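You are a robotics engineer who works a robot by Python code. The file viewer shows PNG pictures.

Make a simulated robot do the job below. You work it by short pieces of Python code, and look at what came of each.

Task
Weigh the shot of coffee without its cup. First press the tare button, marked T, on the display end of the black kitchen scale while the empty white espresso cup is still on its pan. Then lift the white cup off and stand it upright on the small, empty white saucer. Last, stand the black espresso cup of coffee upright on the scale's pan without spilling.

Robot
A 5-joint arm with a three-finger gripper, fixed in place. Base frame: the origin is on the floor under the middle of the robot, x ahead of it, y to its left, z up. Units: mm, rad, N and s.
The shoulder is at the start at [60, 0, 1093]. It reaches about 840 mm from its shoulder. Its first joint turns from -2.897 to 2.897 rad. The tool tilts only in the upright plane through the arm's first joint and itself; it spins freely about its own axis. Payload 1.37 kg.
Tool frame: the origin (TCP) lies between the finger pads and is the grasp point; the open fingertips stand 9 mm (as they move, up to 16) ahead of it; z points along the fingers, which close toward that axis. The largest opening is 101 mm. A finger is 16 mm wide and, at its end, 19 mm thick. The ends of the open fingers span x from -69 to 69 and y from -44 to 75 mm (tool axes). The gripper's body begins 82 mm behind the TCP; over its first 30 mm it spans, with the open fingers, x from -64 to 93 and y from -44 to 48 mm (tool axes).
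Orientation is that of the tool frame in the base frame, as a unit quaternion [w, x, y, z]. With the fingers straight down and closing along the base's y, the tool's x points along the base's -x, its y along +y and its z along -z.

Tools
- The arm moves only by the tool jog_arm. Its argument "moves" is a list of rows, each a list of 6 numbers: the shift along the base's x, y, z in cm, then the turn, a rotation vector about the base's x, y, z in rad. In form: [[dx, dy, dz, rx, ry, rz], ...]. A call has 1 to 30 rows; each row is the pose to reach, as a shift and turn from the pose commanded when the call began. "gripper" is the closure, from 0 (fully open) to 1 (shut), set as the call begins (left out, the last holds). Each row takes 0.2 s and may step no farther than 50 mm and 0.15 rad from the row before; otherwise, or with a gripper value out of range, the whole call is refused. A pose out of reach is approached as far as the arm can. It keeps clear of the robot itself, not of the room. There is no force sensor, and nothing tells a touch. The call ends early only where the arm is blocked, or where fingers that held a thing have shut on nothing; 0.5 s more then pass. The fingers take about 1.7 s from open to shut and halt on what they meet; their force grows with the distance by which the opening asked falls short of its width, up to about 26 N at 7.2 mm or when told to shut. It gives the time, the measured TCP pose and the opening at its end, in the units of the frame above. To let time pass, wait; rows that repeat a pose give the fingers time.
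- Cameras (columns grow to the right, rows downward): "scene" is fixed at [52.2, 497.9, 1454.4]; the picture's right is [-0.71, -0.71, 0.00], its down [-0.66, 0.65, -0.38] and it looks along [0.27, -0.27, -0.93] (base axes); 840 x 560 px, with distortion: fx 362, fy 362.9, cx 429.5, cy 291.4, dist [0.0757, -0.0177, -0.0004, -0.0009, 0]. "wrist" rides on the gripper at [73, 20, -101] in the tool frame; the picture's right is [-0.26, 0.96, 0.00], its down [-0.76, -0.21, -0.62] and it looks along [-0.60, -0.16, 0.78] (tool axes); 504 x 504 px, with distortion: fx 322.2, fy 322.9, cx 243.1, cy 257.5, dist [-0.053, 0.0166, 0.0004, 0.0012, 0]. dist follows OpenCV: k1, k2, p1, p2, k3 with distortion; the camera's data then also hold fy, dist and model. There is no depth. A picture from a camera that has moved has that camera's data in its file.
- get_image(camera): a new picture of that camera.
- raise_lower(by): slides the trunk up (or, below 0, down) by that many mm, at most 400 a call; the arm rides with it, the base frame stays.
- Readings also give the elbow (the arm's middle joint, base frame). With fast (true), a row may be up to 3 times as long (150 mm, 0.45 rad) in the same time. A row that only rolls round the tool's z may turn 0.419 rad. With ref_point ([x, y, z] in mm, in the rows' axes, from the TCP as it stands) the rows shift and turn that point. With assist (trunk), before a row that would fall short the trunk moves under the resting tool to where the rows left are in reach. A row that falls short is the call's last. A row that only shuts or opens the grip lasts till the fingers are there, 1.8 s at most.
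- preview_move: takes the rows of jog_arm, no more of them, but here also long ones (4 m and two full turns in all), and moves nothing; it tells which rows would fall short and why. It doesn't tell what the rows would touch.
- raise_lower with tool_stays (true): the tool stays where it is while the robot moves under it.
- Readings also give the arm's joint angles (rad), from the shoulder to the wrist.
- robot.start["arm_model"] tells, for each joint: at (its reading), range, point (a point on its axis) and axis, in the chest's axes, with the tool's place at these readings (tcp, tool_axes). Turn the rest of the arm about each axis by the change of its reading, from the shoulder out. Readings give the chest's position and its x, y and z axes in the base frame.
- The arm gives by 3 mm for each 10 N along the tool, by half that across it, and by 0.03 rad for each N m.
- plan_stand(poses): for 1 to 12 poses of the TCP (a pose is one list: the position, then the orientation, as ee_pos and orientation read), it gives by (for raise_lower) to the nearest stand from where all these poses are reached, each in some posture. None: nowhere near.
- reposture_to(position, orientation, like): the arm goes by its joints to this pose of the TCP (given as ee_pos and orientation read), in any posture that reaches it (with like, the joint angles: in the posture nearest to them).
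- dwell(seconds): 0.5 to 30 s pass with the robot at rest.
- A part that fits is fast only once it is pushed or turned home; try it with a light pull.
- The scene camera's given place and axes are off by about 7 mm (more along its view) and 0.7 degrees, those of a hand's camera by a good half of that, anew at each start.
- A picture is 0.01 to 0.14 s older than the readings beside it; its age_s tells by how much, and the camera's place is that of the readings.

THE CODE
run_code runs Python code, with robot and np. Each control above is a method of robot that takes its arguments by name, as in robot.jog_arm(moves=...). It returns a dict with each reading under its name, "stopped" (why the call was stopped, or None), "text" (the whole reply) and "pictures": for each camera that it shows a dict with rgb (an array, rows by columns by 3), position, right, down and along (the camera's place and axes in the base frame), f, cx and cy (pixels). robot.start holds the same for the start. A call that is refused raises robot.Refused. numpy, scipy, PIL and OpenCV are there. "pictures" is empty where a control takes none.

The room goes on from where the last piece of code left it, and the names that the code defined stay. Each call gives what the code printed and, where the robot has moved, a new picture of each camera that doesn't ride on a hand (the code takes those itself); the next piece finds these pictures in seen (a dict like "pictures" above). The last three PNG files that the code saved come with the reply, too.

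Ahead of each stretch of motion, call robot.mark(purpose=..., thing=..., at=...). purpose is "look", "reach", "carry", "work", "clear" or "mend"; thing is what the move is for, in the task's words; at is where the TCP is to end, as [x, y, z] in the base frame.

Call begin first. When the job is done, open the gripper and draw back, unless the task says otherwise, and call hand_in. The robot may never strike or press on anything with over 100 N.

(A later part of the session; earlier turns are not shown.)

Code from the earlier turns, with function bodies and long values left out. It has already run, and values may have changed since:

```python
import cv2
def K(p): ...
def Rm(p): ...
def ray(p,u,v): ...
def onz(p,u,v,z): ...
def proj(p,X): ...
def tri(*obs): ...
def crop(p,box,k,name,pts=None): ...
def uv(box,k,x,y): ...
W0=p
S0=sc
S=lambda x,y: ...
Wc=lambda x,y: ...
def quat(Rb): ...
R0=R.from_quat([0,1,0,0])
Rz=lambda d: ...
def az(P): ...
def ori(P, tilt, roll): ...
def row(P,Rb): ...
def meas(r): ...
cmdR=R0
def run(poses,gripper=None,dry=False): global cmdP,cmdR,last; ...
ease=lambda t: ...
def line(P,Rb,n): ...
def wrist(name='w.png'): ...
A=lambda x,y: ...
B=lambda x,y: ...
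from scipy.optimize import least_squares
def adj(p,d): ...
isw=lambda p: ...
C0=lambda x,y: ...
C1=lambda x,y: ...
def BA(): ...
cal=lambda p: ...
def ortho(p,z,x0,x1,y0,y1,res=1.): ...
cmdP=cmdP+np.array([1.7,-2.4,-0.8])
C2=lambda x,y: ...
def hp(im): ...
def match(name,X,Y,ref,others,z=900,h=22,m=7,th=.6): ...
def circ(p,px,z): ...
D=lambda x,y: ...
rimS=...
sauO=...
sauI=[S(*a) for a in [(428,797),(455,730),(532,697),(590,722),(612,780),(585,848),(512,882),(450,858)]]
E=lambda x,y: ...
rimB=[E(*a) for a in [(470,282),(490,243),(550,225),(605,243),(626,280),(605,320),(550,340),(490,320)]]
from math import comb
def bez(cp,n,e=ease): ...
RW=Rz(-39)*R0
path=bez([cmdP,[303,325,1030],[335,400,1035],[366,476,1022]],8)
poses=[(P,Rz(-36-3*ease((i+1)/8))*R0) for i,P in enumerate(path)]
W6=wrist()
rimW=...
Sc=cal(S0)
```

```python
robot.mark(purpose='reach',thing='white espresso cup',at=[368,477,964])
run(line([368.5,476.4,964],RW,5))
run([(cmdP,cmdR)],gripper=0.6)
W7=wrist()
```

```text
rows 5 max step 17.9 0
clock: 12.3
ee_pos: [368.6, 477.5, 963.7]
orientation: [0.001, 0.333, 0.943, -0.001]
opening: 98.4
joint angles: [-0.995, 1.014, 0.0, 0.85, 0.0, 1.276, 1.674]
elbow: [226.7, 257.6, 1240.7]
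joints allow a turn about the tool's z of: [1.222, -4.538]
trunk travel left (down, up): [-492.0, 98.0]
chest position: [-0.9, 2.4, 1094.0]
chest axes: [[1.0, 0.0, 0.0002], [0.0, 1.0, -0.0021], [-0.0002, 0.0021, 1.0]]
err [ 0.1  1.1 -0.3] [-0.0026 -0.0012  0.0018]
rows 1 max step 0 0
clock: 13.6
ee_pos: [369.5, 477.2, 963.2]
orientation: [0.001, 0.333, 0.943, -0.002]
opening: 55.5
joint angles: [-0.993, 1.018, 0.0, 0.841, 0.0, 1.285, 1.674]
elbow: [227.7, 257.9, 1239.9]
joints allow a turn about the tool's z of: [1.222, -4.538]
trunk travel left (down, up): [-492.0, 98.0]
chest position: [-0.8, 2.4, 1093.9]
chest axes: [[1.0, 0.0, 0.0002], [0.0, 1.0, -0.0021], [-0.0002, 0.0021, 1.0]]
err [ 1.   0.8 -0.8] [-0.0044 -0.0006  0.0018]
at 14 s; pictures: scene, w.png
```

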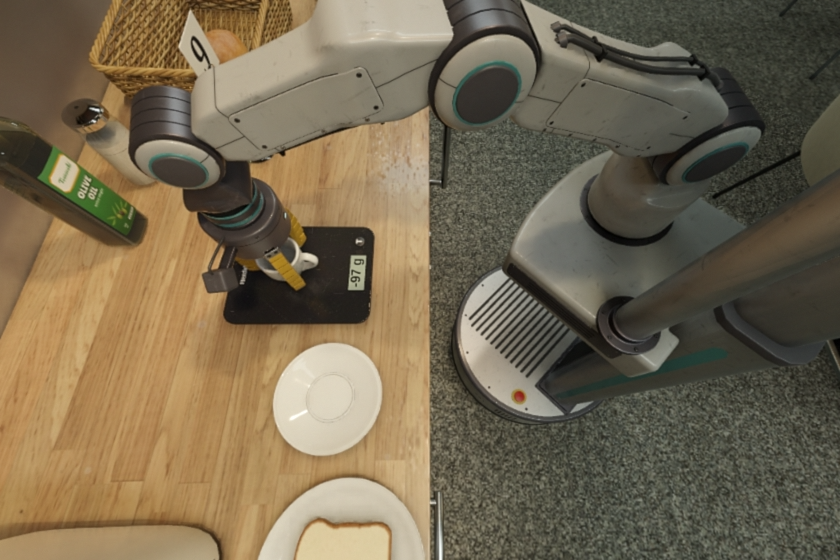

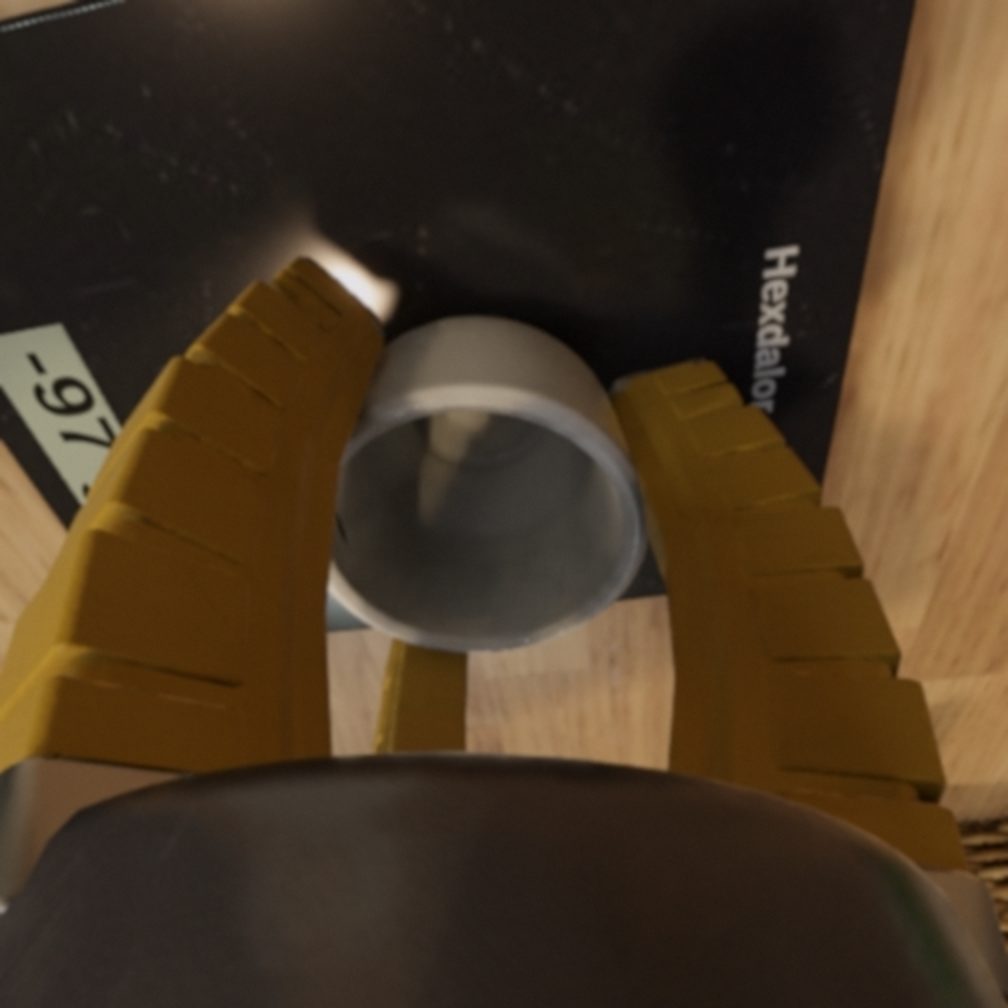

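```python
def edgepts(p,px,n=60,w=3,mask=None):
    # refine an ellipse through rough points onto the strongest nearby edge
    (cx,cy),(a,b),an=cv2.fitEllipse(np.array(px,'f4'));an=np.radians(an);M=np.array([[np.cos(an),-np.sin(an)],[np.sin(an),np.cos(an)]])
    from scipy.ndimage import map_coordinates as mc
    out=[];im=p['rgb'].astype(float);ss=np.arange(-w,w+.01,.1)
    for t in np.linspace(0,2*np.pi,n,endpoint=False):
        c=M@[a/2*np.cos(t),b/2*np.sin(t)]+(cx,cy);nn=M@[np.cos(t)/a,np.sin(t)/b];nn/=np.linalg.norm(nn)
        if mask and not mask(*c): continue
        L=c+ss[:,None]*nn;v=np.array([mc(im[...,k],[L[:,1],L[:,0]],order=3) for k in range(3)]);g=np.linalg.norm(np.gradient(v,axis=1),axis=0);i=g.argmax()
        if 0<i<len(ss)-1: out.append(tuple(L[i]))
    return out
def fit3(views,c0,r0,freer=False,tilt=True):
    def f(q):
        n=np.array([q[3],q[4],1.]);n/=np.linalg.norm(n);res=[]
        for p,px in views:
            for u,v in px:
                o,d=ray(p,u,v);X=o+d*((q[:3]-o)@n)/(d@n);res.append(np.linalg.norm(X-q[:3])-q[5])
        return np.r_[res,(q[5]-r0)*(0 if freer else 100),q[3:5]*(0 if tilt else 1e4)]
    so=least_squares(f,list(c0)+[0,0,r0],loss='soft_l1',f_scale=.4);return so.x.round(3),round(float(np.std(so.fun)),2)
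rim7=[Wc(*a) for a in [(365,425),(420,393),(480,383),(550,397),(610,440),(640,490),(646,540),(620,595),(560,637),(490,651),(420,645),(365,622),(335,590)]]
print(fit3([(Sc,rimS),(cal(W6),rimW)],[368,477,978],31,True,False))
print(fit3([(cal(W7),rim7)],[368,477,978],31.3),fit3([(cal(W7),rim7)],[368,477,978],31.3,tilt=False))
sauOW=[Wc(*a) for a in [(770,255),(790,185),(835,122),(900,80),(960,67),(1000,74),(782,305),(820,343),(900,350),(960,322),(1000,283)]]
sauIW=[Wc(*a) for a in [(840,235),(860,185),(915,160),(945,175),(952,200),(930,250),(880,275),(850,262)]]
print(fit3([(Sc,sauO),(cal(W0),sauOW)],[180,557,920],75,True,False))
print(fit3([(Sc,sauI),(cal(W0),sauIW)],[180,557,912],31,True,False))
crop(W0,(375,20,504,190),6,'w0.png',sauOW+sauIW)
crop(S0,(265,335,395,465),8,'s0.png',sauO+sauI)
```

```text
(array([368.075, 477.146, 978.634,  -0.   ,   0.   ,  31.34 ]), 0.24)
(array([ 3.73017e+02,  4.73407e+02,  9.74892e+02, -1.40000e-02,
        3.40000e-02,  3.13000e+01]), 0.38) (array([372.022, 474.157, 976.643,  -0.   ,   0.   ,  31.3  ]), 0.45)
(array([177.487, 556.008, 928.965,  -0.   ,  -0.   ,  74.307]), 1.22)
(array([179.   , 557.858, 911.6  ,  -0.   ,  -0.   ,  31.808]), 0.59)
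at 14 s; pictures: w0.png, s0.png
```

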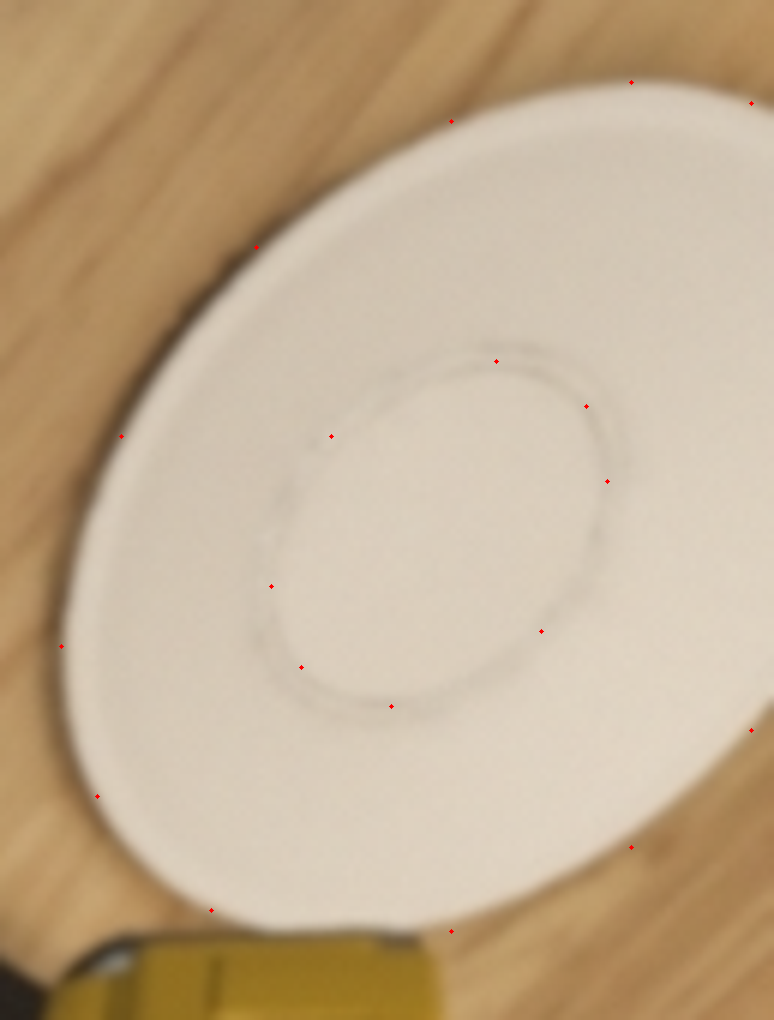

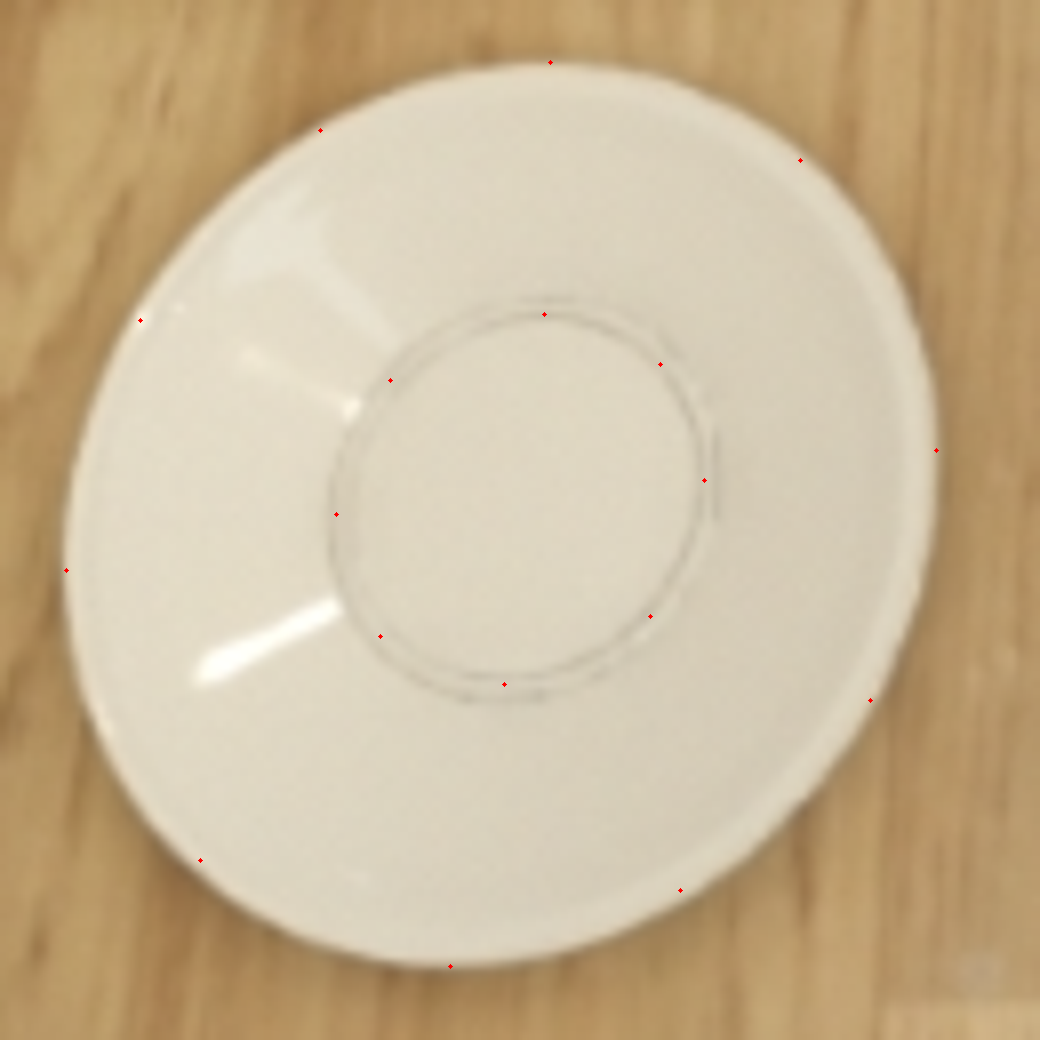

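```python
path=bez([cmdP,[368,477,1015],[300,512,1010],[180,557,1025],[180,557,972]],11)
poses=[(P,Rz(-39+15*ease((i+1)/11))*R0) for i,P in enumerate(path)]
print(np.round(path))
robot.mark(purpose='carry',thing='white espresso cup',at=[180,558,950])
run(poses)
W8=wrist();S8=robot.get_image(camera='scene')['pictures']['scene']
```

```text
[[ 368.  477.  969.]
 [ 364.  479.  982.]
 [ 348.  486.  996.]
 [ 323.  498. 1005.]
 [ 293.  511. 1009.]
 [ 261.  525. 1010.]
 [ 231.  537. 1008.]
 [ 204.  548. 1001.]
 [ 187.  555.  989.]
 [ 180.  557.  977.]
 [ 180.  557.  972.]]
rows 11 max step 34.5 0.037
clock: 16.3
ee_pos: [180.1, 558.9, 971.0]
orientation: [0.0, 0.209, 0.978, -0.001]
opening: 55.5
joint angles: [-1.358, 1.019, 0.0, 0.81, 0.0, 1.312, 1.782]
elbow: [123.3, 297.1, 1242.8]
joints allow a turn about the tool's z of: [1.222, -4.712]
trunk travel left (down, up): [-492.0, 98.0]
chest position: [-2.0, 3.2, 1092.9]
chest axes: [[1.0, 0.0, 0.0007], [0.0, 1.0, -0.0024], [-0.0007, 0.0024, 1.0]]
err [ 0.1  1.9 -1. ] [-0.002   0.0004 -0.0022]
at 16 s; pictures: scene, w.png
```

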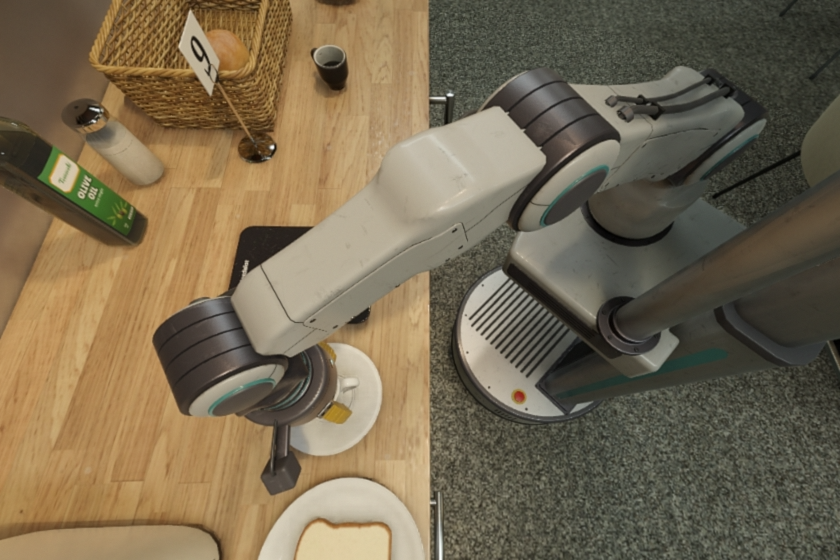

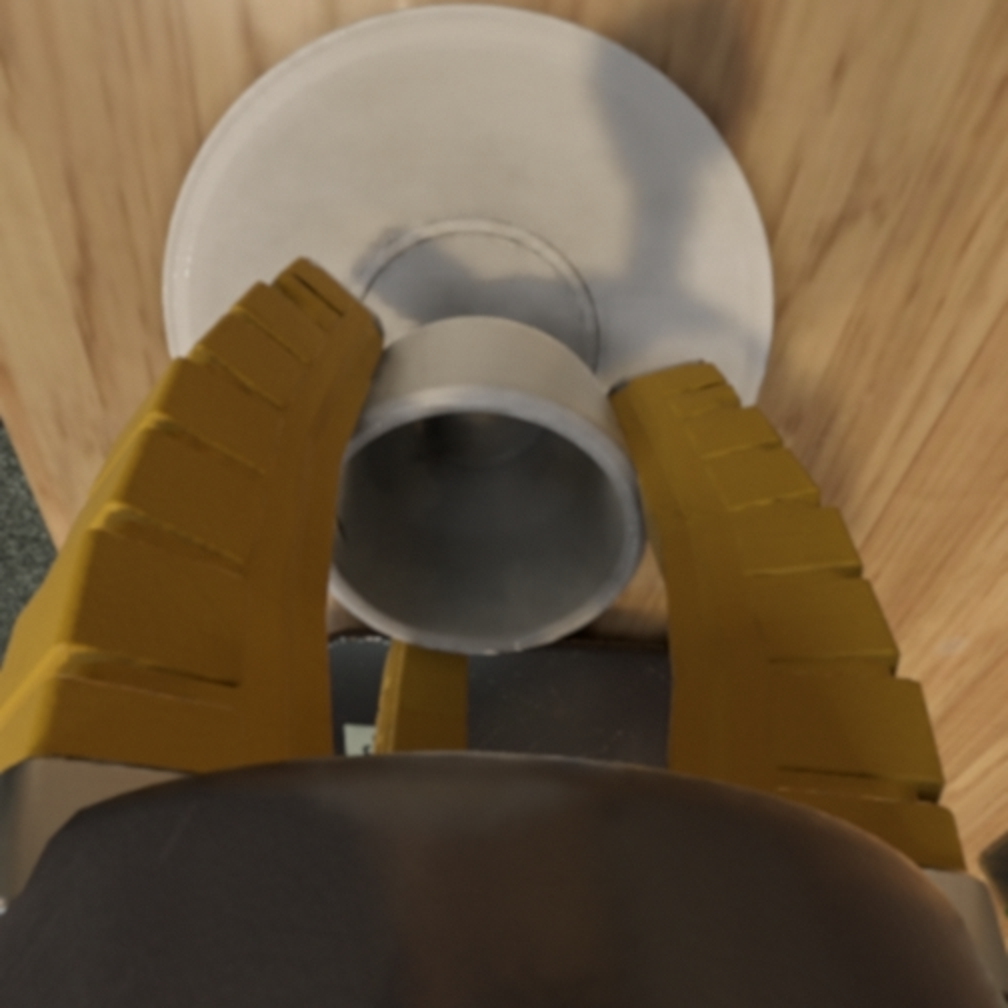

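```python
o8=[Wc(*a) for a in [(168,345),(164,290),(185,215),(240,118),(330,38),(460,5),(590,33),(680,95),(745,190),(773,290),(765,375)]]
o8=edgepts(W8,o8,mask=lambda u,v:v<170);oS=edgepts(S0,sauO)
i8=[Wc(*a) for a in [(364,298),(385,268),(420,241),(470,231),(520,241),(560,272),(585,315)]]
print(fit3([(Sc,oS),(cal(W8),o8)],[180,557,920],75,True,False))
F=lambda x,y:uv((265,335),8,x,y)
iS=[F(*a) for a in [(545,314),(660,364),(703,480),(650,613),(504,678),(385,625),(352,520),(400,385)]]
print(fit3([(Sc,iS),(cal(W8),i8),(cal(W0),sauIW)],[180,557,912],31,True,False))
for z in (908,912,916,920,924): print(z,circ(cal(W8),i8,z),circ(cal(W8),o8,z))
```

```text
(array([178.742, 557.258, 924.001,  -0.   ,   0.   ,  74.867]), 0.43)
(array([178.173, 557.111, 912.901,  -0.   ,   0.   ,  31.221]), 0.51)
908 (array([179.5, 556.1]), 31.9, 0.17) (array([184. , 552.2]), 82.6, 0.69)
912 (array([178.2, 557.3]), 31.1, 0.16) (array([182.5, 553.5]), 80.6, 0.67)
916 (array([176.8, 558.5]), 30.4, 0.16) (array([181.1, 554.8]), 78.6, 0.65)
920 (array([175.5, 559.8]), 29.6, 0.16) (array([179.6, 556.1]), 76.6, 0.64)
924 (array([174.2, 561. ]), 28.8, 0.15) (array([178.2, 557.5]), 74.7, 0.62)
at 16 s; pictures: none, as the robot has not moved
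```

```python
robot.mark(purpose='carry',thing='white espresso cup',at=[178,557,950])
run(line([178.0,556.2,950.3],cmdR,5))
W9=wrist()
```

```text
rows 5 max step 6.7 0
clock: 17.6
ee_pos: [176.8, 556.7, 950.6]
orientation: [0.0, 0.209, 0.978, -0.001]
opening: 55.5
joint angles: [-1.361, 1.026, 0.0, 0.869, 0.0, 1.248, 1.784]
elbow: [124.7, 297.9, 1236.4]
joints allow a turn about the tool's z of: [1.222, -4.712]
trunk travel left (down, up): [-492.0, 98.0]
chest position: [-2.0, 2.9, 1093.0]
chest axes: [[1.0, -0.0001, 0.0007], [0.0001, 1.0, -0.0021], [-0.0007, 0.0021, 1.0]]
err [-1.2  0.5  0.3] [-0.002   0.0004 -0.0022]
at 18 s; pictures: scene, w.png
```

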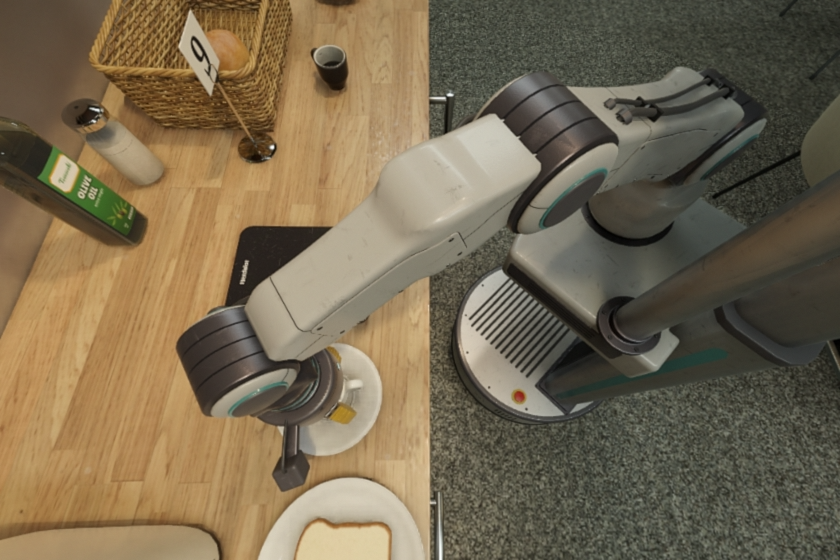

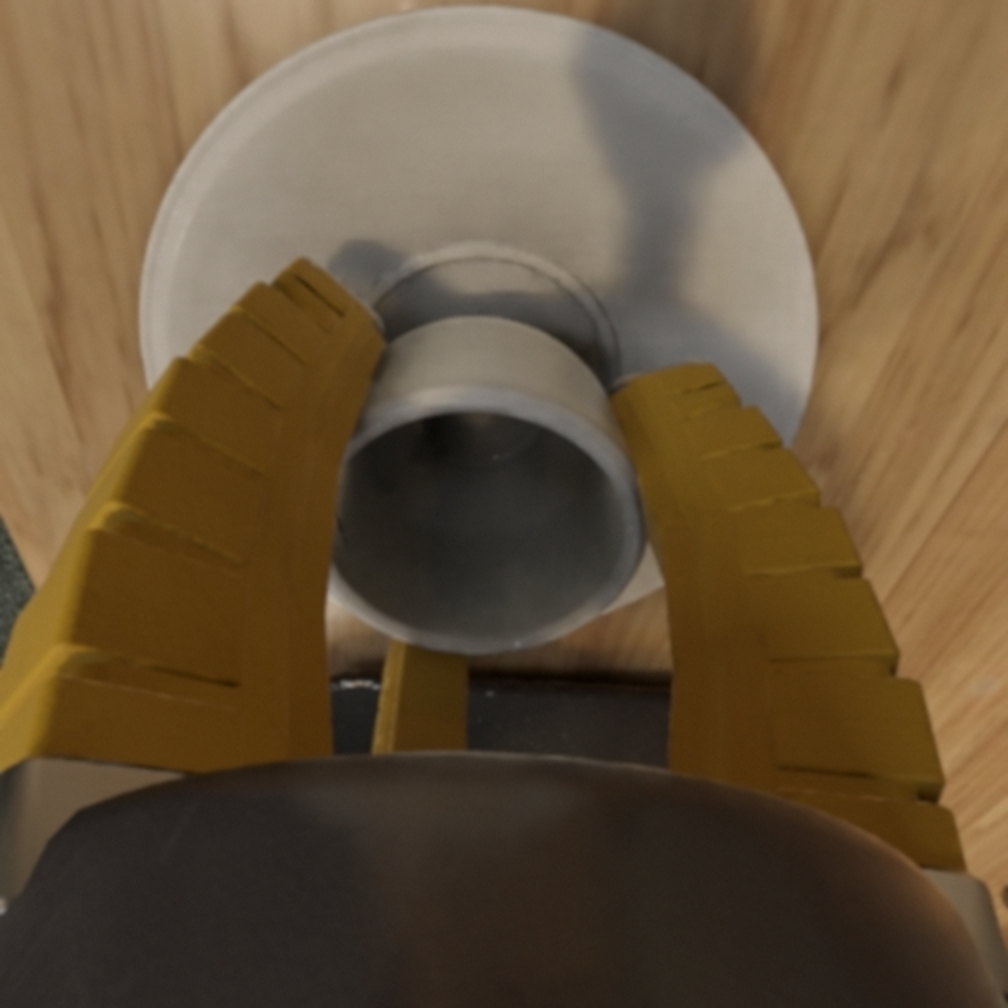

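```python
robot.mark(purpose='clear',thing='white espresso cup',at=[178,557,950])
run([(cmdP,cmdR)],gripper=0.0)
W10=wrist()
st=onz(Sc,257,148,909);print('stand',st)
for z in range(1000,1220,20): print(z,proj(Sc,[st[0],st[1],z])[0].round())
crop(S0,(160,0,370,180),5,'s0.png')
print('handle',[onz(Sc,*E(463,250),z).round() for z in (945,950,955)])
print('basket',[onz(Sc,u,v,905).round() for u,v in ((274,131),(283,75),(292,15))],[onz(Sc,u,v,1010).round() for u,v in ((254,70),(269,0))],'dark',onz(Sc,337,4,905))
```

```text
rows 1 max step 0 0
clock: 18.8
ee_pos: [177.0, 556.1, 949.5]
orientation: [0.001, 0.209, 0.978, -0.002]
opening: 98.4
joint angles: [-1.361, 1.03, 0.0, 0.869, 0.0, 1.246, 1.784]
elbow: [122.5, 303.0, 1236.5]
joints allow a turn about the tool's z of: [1.222, -4.712]
trunk travel left (down, up): [-492.0, 98.0]
chest position: [-2.1, 3.1, 1092.9]
chest axes: [[1.0, 0.0, 0.0008], [0.0, 1.0, -0.0023], [-0.0008, 0.0023, 1.0]]
err [-1.  -0.1 -0.8] [-0.0043 -0.0011 -0.0022]
stand [619.70100155 364.8372844  909.        ]
1000 [231. 106.]
1020 [225.  95.]
1040 [217.  83.]
1060 [210.  70.]
1080 [201.  56.]
1100 [192.  41.]
1120 [183.  25.]
1140 [172.   8.]
1160 [161. -11.]
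1180 [148. -32.]
1200 [135. -54.]
handle [array([702., 153., 945.]), array([695., 157., 950.]), array([689., 160., 955.])]
basket [array([635., 317., 905.]), array([738., 215., 905.]), array([863.,  92., 905.])] [array([ 645.,  296., 1010.]), array([ 764.,  175., 1010.])] dark [823.78429049  -2.95055346 905.        ]
at 19 s; pictures: scene, w.png, s0.png
```

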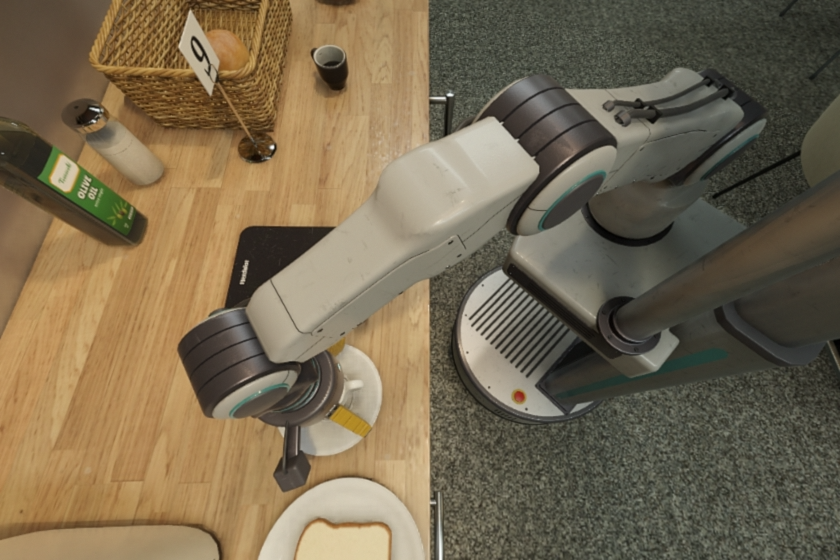

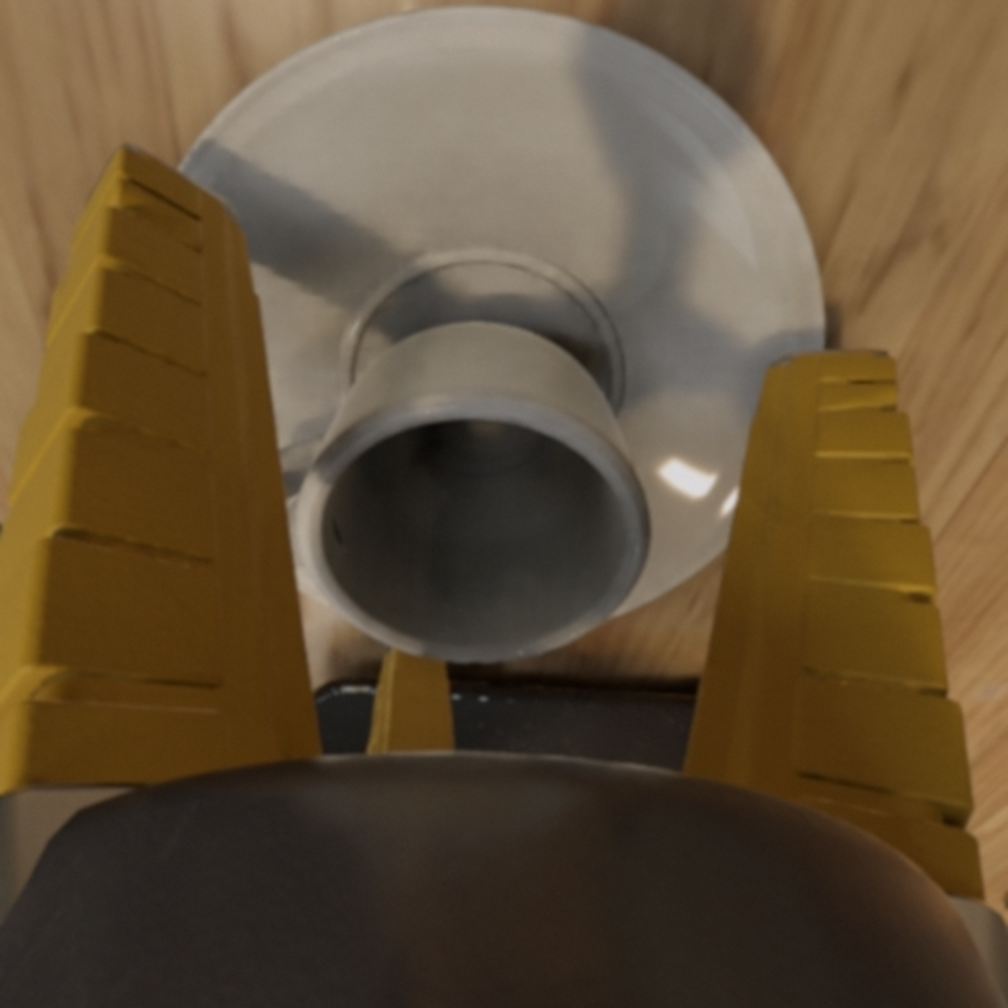

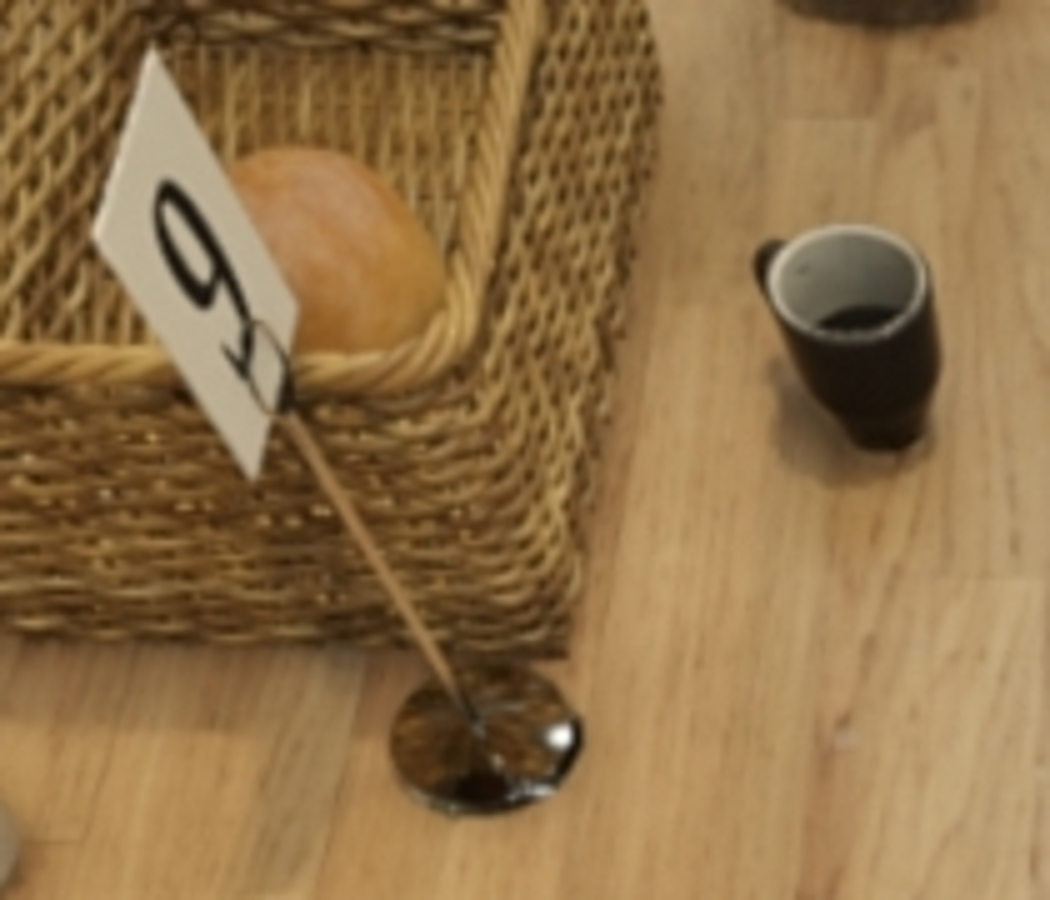

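```python
def smoothpath(wps,n,rad=30,acc=.25):
    # polyline with rounded corners, walked with a soft start and stop
    wps=np.array(wps,float);Pn=[wps[0]]
    for i in range(1,len(wps)-1):
        a,b,c=wps[i-1:i+2];r=rad[i-1] if hasattr(rad,'__len__') else rad
        ra,rb=r if hasattr(r,'__len__') else (r,r)
        p0=b+(a-b)/np.linalg.norm(a-b)*ra;p1=b+(c-b)/np.linalg.norm(c-b)*rb
        Pn+=[(1-t)**2*p0+2*t*(1-t)*b+t*t*p1 for t in np.linspace(0,1,30)]
    Pn=np.array(Pn+[wps[-1]]);L=np.r_[0,np.cumsum(np.linalg.norm(np.diff(Pn,axis=0),axis=1))];L/=L[-1]
    t=np.linspace(0,1,1001);v=np.sin(np.pi/2*np.minimum(1,np.minimum(t,1-t)/acc));sc=np.cumsum(v);sc/=sc[-1]
    ss=np.interp(np.arange(1,n+1)/n,t,sc)
    return [np.array([np.interp(k,L,Pn[:,j]) for j in range(3)]) for k in ss],ss
TILT=7
path,ss=smoothpath([cmdP,[179,554,1020],[400,335,1025],[637,151,1008]],20,[(35,60),120])
poses=[(P,ori(P,TILT*k**2,66-2*k-np.degrees(az(P)))) for P,k in zip(path,ss)]
print(np.round(path));run(poses,dry=True)
if 'every row' in robot.preview_move(moves=[row(*a) for a in poses])['text']:
    robot.mark(purpose='reach',thing='black espresso cup of coffee',at=[644,153,949])
    run(poses);W11=wrist();S11=robot.get_image(camera='scene')['pictures']['scene']
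```

```text
[[ 178.  556.  957.]
 [ 178.  555.  975.]
 [ 182.  551. 1003.]
 [ 205.  529. 1019.]
 [ 233.  501. 1021.]
 [ 262.  472. 1022.]
 [ 291.  443. 1023.]
 [ 320.  415. 1023.]
 [ 349.  387. 1023.]
 [ 379.  359. 1023.]
 [ 409.  332. 1023.]
 [ 440.  306. 1021.]
 [ 471.  280. 1020.]
 [ 503.  255. 1018.]
 [ 535.  230. 1015.]
 [ 567.  205. 1013.]
 [ 595.  183. 1011.]
 [ 618.  166. 1009.]
 [ 632.  155. 1008.]
 [ 637.  151. 1008.]]
rows 20 max step 40.6 0.014
every row is in reach
rows 20 max step 40.6 0.014
clock: 23.4
ee_pos: [637.6, 151.9, 1007.9]
orientation: [0.052, 0.222, 0.973, 0.026]
opening: 98.4
joint angles: [-0.255, 1.002, 0.0, 0.716, 0.0, 1.306, 0.707]
elbow: [352.0, 79.2, 1245.4]
joints allow a turn about the tool's z of: [2.269, -3.665]
trunk travel left (down, up): [-492.0, 98.0]
chest position: [-0.5, 1.5, 1093.5]
chest axes: [[1.0, 0.0, -0.0004], [0.0, 1.0, -0.0011], [0.0004, 0.0011, 1.0]]
err [ 0.6  0.9 -0.1] [-0.0037  0.0051  0.005 ]
at 23 s; pictures: scene, w.png
```

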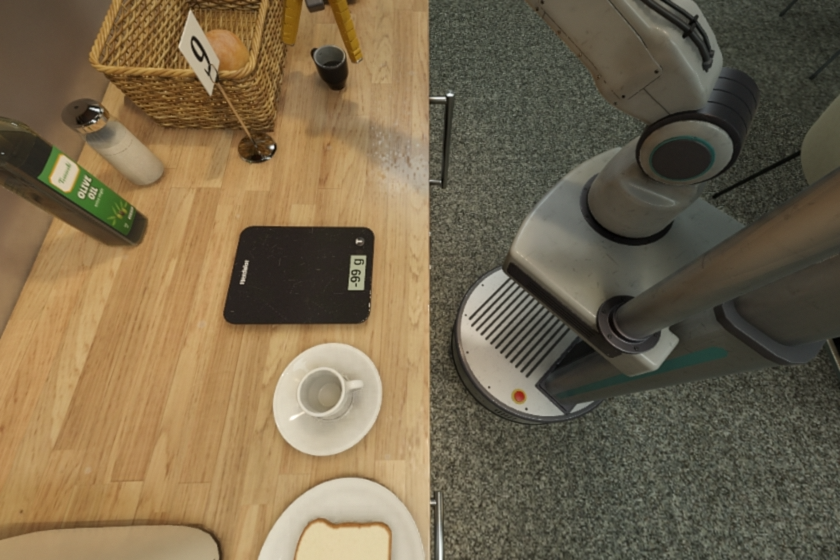

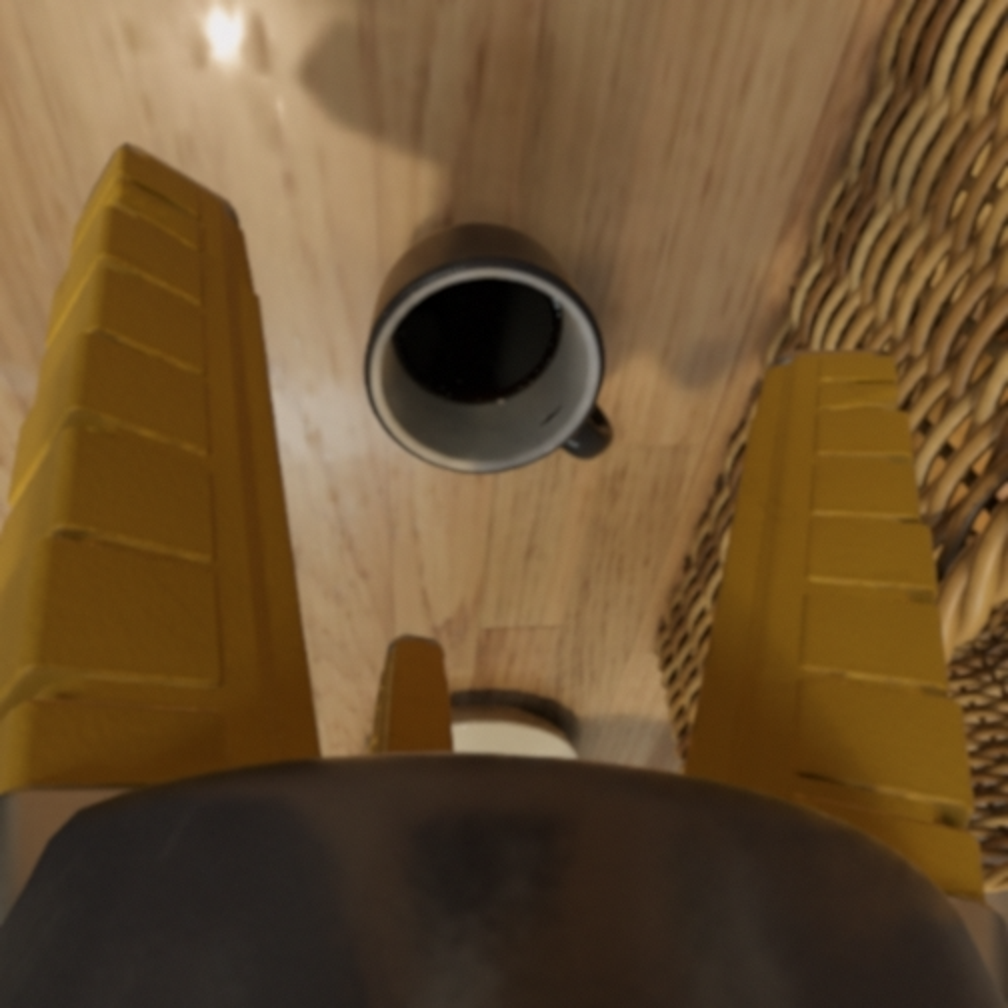

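```python
match('c12',575,225,S0,[W11],z=905,h=18);match('c13',745,70,S0,[W11],z=905,h=22);match('c14',690,95,S0,[W11],z=905,h=16)
rb=[Wc(*a) for a in [(364,372),(380,420),(420,458),(480,475),(540,461),(590,412),(606,360),(590,310),(545,271),(485,257),(425,273),(382,315)]]
cof=[Wc(*a) for a in [(394,345),(410,373),(440,396),(480,405),(520,395),(548,368),(562,330)]]
G=lambda x,y:uv((300,30),14,x,y)
crop(S0,(300,30,365,100),14,'s0.png',rimB)
for z in (955,960,965,970): print(z,circ(cal(W11),rb,z),circ(Sc,rimB,z))
for z in (925,930,935,940): print('coffee',z,circ(cal(W11),cof,z))
print(onz(cal(W11),*Wc(600,445),948))
print([onz(cal(W11),*Wc(*a),908).round() for a in ((895,0),(790,310),(660,620))])
```

```text
c12 0.13 1.9 -7.3
c13 0.39 -2.3 2.6
c14 0.24 7.3 4.2
955 (array([648.2, 152.1]), 32.0, 0.41) (array([654.3, 147.3]), 29.6, 0.57)
960 (array([645.7, 153.7]), 31.0, 0.4) (array([648.2, 150.8]), 29.3, 0.56)
965 (array([643.2, 155.2]), 29.9, 0.38) (array([642.1, 154.3]), 29.0, 0.56)
970 (array([640.6, 156.8]), 28.8, 0.37) (array([636. , 157.8]), 28.7, 0.55)
coffee 925 (array([649.9, 151.5]), 25.6, 0.4)
coffee 930 (array([647.7, 152.9]), 24.9, 0.39)
coffee 935 (array([645.5, 154.2]), 24.2, 0.38)
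coffee 940 (array([643.4, 155.5]), 23.5, 0.37)
[693.63869956 159.94435198 948.        ]
[array([661., 287., 908.]), array([724., 230., 908.]), array([839., 110., 908.])]
at 23 s; pictures: s0.png
```

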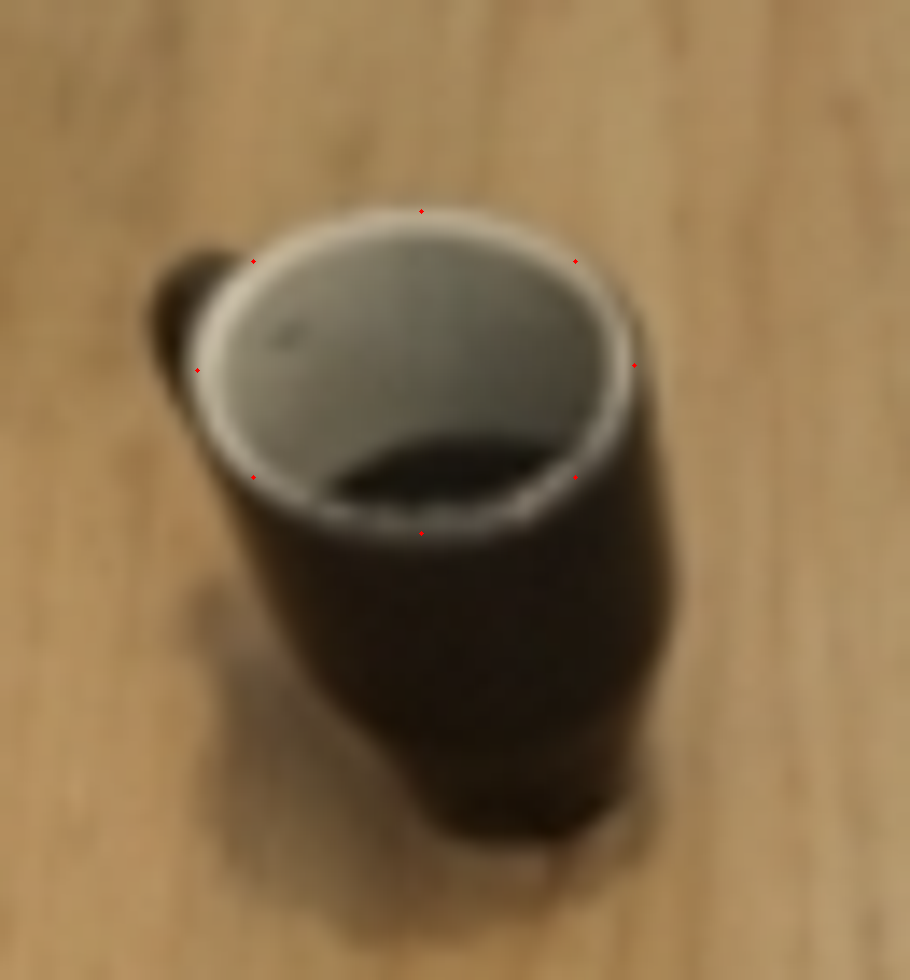

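```python
TILT=5.5
PG=np.array([643.2,153.6,951.]);ROLL=65-np.degrees(az(PG))
robot.mark(purpose='reach',thing='black espresso cup of coffee',at=[644,154,951])
run(line(PG,ori(PG,TILT,ROLL),5))
W12=wrist('w0.png')
run([(cmdP,cmdR)],gripper=0.6)
W13=wrist();S13=robot.get_image(camera='scene')['pictures']['scene']
crop(S13,(280,0,390,110),9,'s0.png')
```

```text
rows 5 max step 17.7 0.01
clock: 24.8
ee_pos: [644.0, 154.8, 950.0]
orientation: [0.045, 0.217, 0.975, 0.023]
opening: 98.4
joint angles: [-0.258, 1.093, 0.0, 0.74, 0.0, 1.21, 0.695]
elbow: [365.7, 83.4, 1217.8]
joints allow a turn about the tool's z of: [2.269, -3.665]
trunk travel left (down, up): [-492.0, 98.0]
chest position: [-0.3, 1.6, 1093.5]
chest axes: [[1.0, 0.0, -0.0005], [0.0, 1.0, -0.0012], [0.0005, 0.0012, 1.0]]
err [ 0.8  1.2 -1. ] [ 0.0013 -0.0049 -0.0017]
rows 1 max step 0 0
clock: 26.1
ee_pos: [642.7, 153.6, 950.9]
orientation: [0.043, 0.216, 0.975, 0.021]
opening: 57.5
joint angles: [-0.258, 1.096, 0.0, 0.73, 0.0, 1.218, 0.695]
elbow: [368.1, 81.0, 1216.7]
joints allow a turn about the tool's z of: [2.269, -3.665]
trunk travel left (down, up): [-492.0, 98.0]
chest position: [-0.4, 1.5, 1093.5]
chest axes: [[1.0, 0.0, -0.0005], [0.0, 1.0, -0.0011], [0.0005, 0.0011, 1.0]]
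err [-0.5  0.  -0.1] [-0.0018 -0.0002  0.0002]
at 26 s; pictures: scene, w0.png, w.png, s0.png
```

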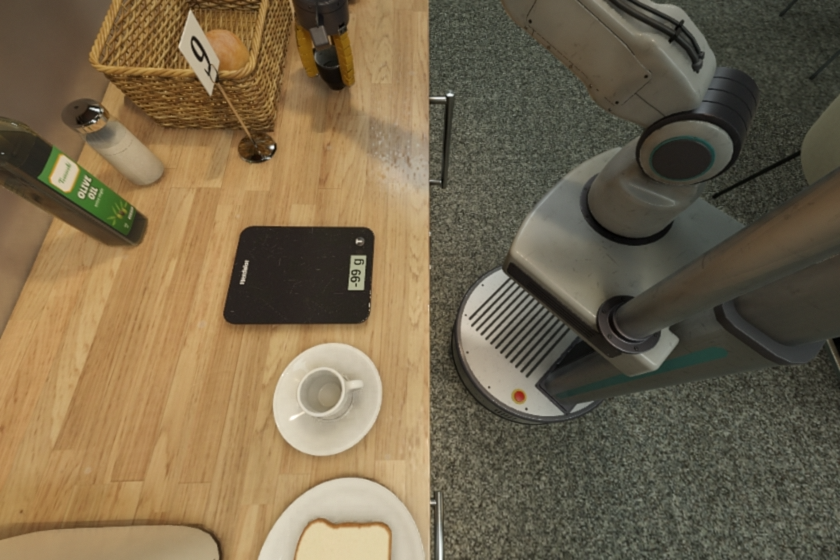

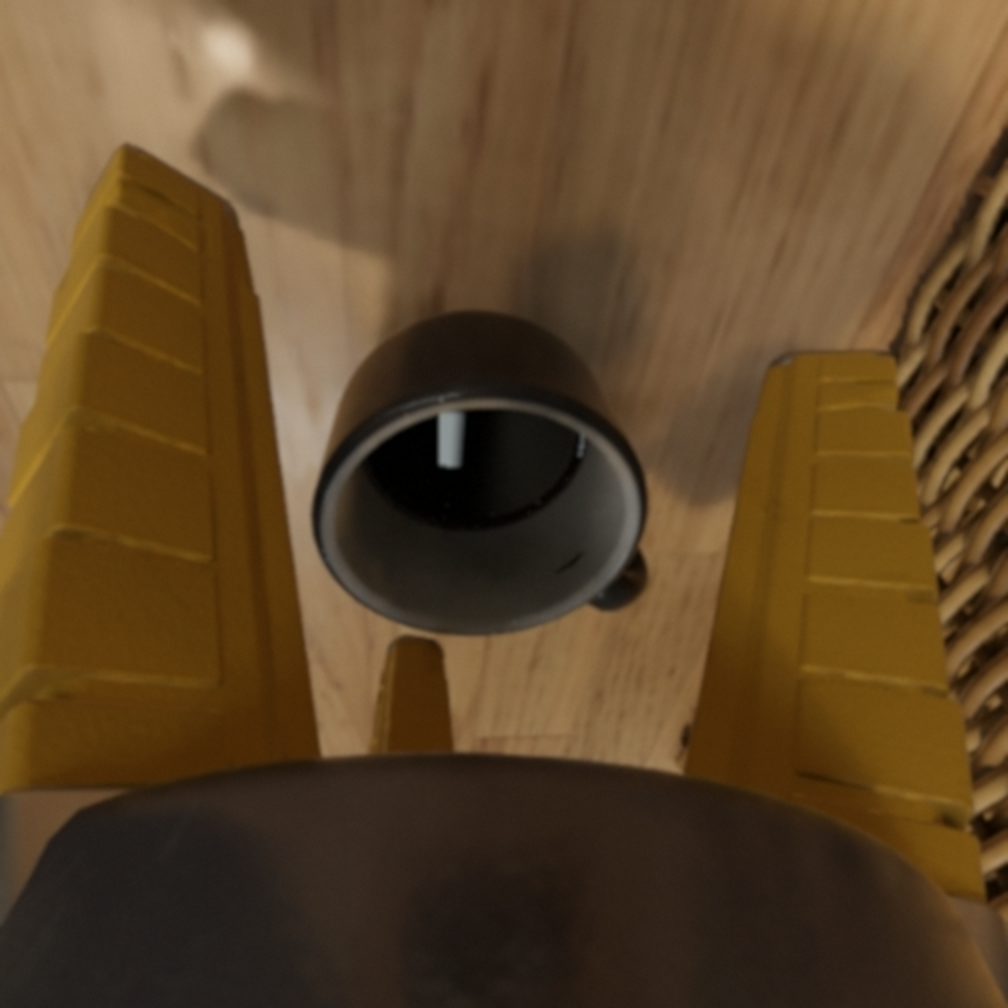

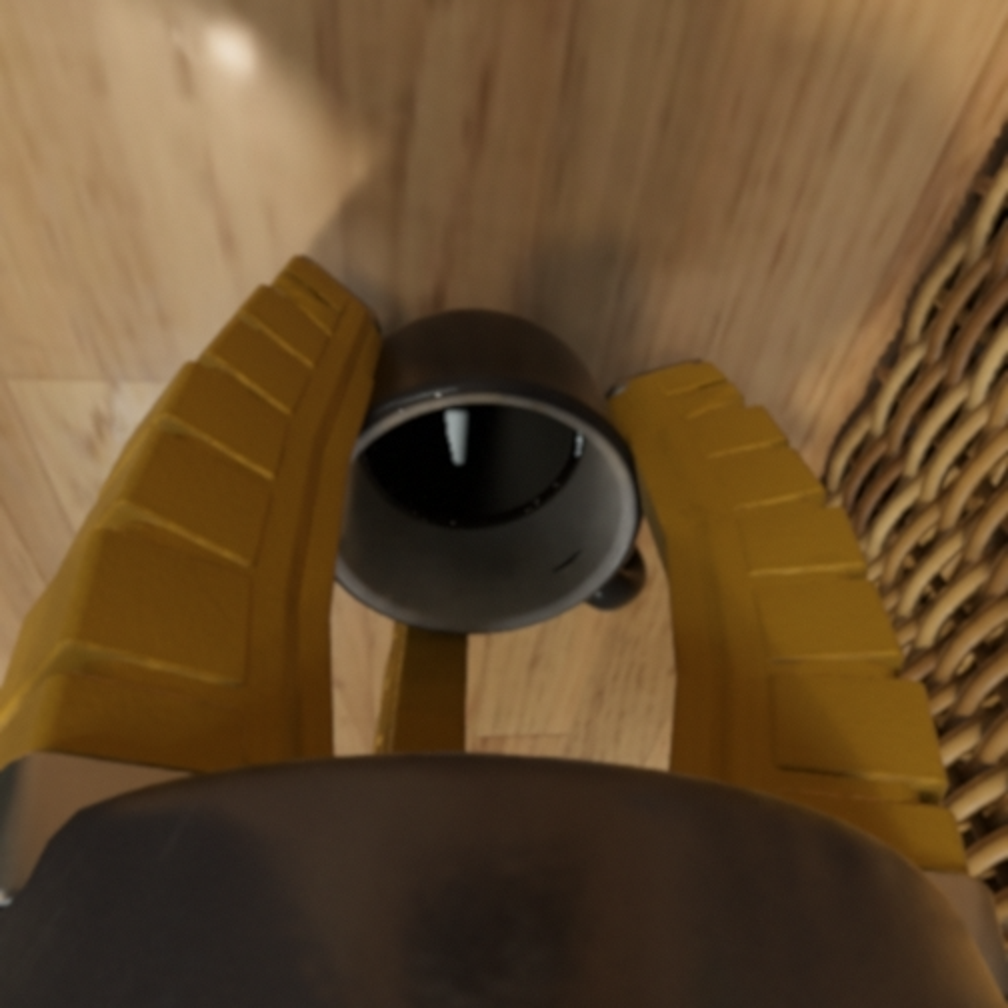

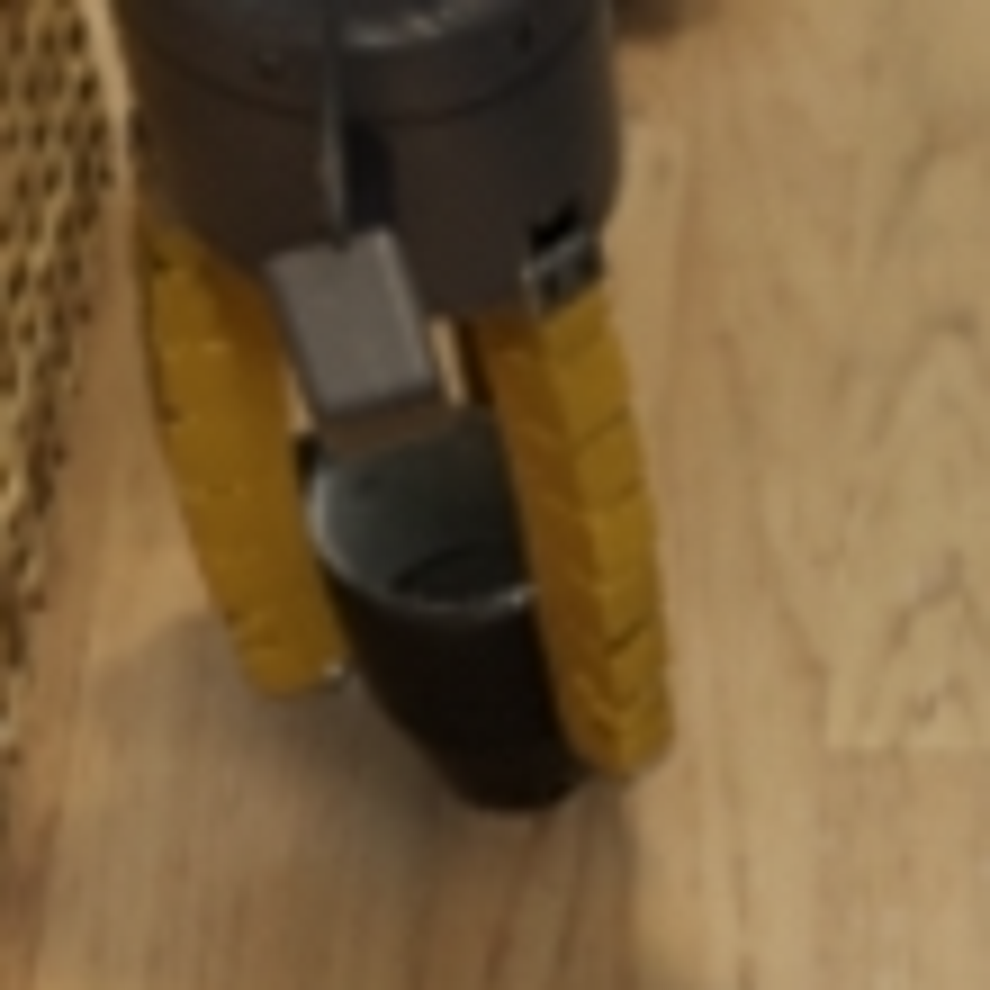

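```python
path,ss=smoothpath([cmdP,[637,154,998],[500,295,1002],[363,475,1002],[363,475,982]],22,[(28,50),100,(45,17)],acc=.35)
poses=[(P,ori(P,TILT,ROLL)) for P in path]
print(np.round(path))
t=robot.preview_move(moves=[row(*a) for a in poses])['text'];print(t)
if 'every row' in t:
    robot.mark(purpose='carry',thing='black espresso cup of coffee',at=[363,476,970])
    run(poses);W14=wrist();S14=robot.get_image(camera='scene')['pictures']['scene']
    crop(S14,(210,170,390,340),6,'s0.png')
```

```text
[[ 643.  154.  954.]
 [ 642.  154.  963.]
 [ 639.  154.  976.]
 [ 630.  162.  990.]
 [ 615.  177.  997.]
 [ 597.  195.  999.]
 [ 578.  215. 1000.]
 [ 558.  235. 1000.]
 [ 539.  256. 1001.]
 [ 519.  277. 1001.]
 [ 501.  299. 1002.]
 [ 482.  321. 1002.]
 [ 464.  343. 1002.]
 [ 447.  365. 1002.]
 [ 429.  388. 1002.]
 [ 413.  410. 1002.]
 [ 397.  430. 1002.]
 [ 383.  448. 1002.]
 [ 372.  463.  999.]
 [ 365.  473.  993.]
 [ 363.  475.  985.]
 [ 363.  475.  982.]]
every row is in reach
rows 22 max step 28.6 0.054
clock: 31.0
ee_pos: [363.5, 476.3, 980.5]
orientation: [0.032, -0.154, 0.987, 0.037]
opening: 56.9
joint angles: [-1.004, 0.878, 0.0, 1.077, 0.0, 1.086, 0.693]
elbow: [212.1, 237.9, 1279.2]
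joints allow a turn about the tool's z of: [2.269, -3.665]
trunk travel left (down, up): [-492.0, 98.0]
chest position: [0.0, 1.5, 1093.1]
chest axes: [[1.0, 0.0, 0.0002], [0.0, 1.0, -0.0021], [-0.0002, 0.0021, 1.0]]
err [ 0.5  1.3 -1.5] [ 0.0022 -0.0001  0.0006]
at 31 s; pictures: scene, w.png, s0.png
```

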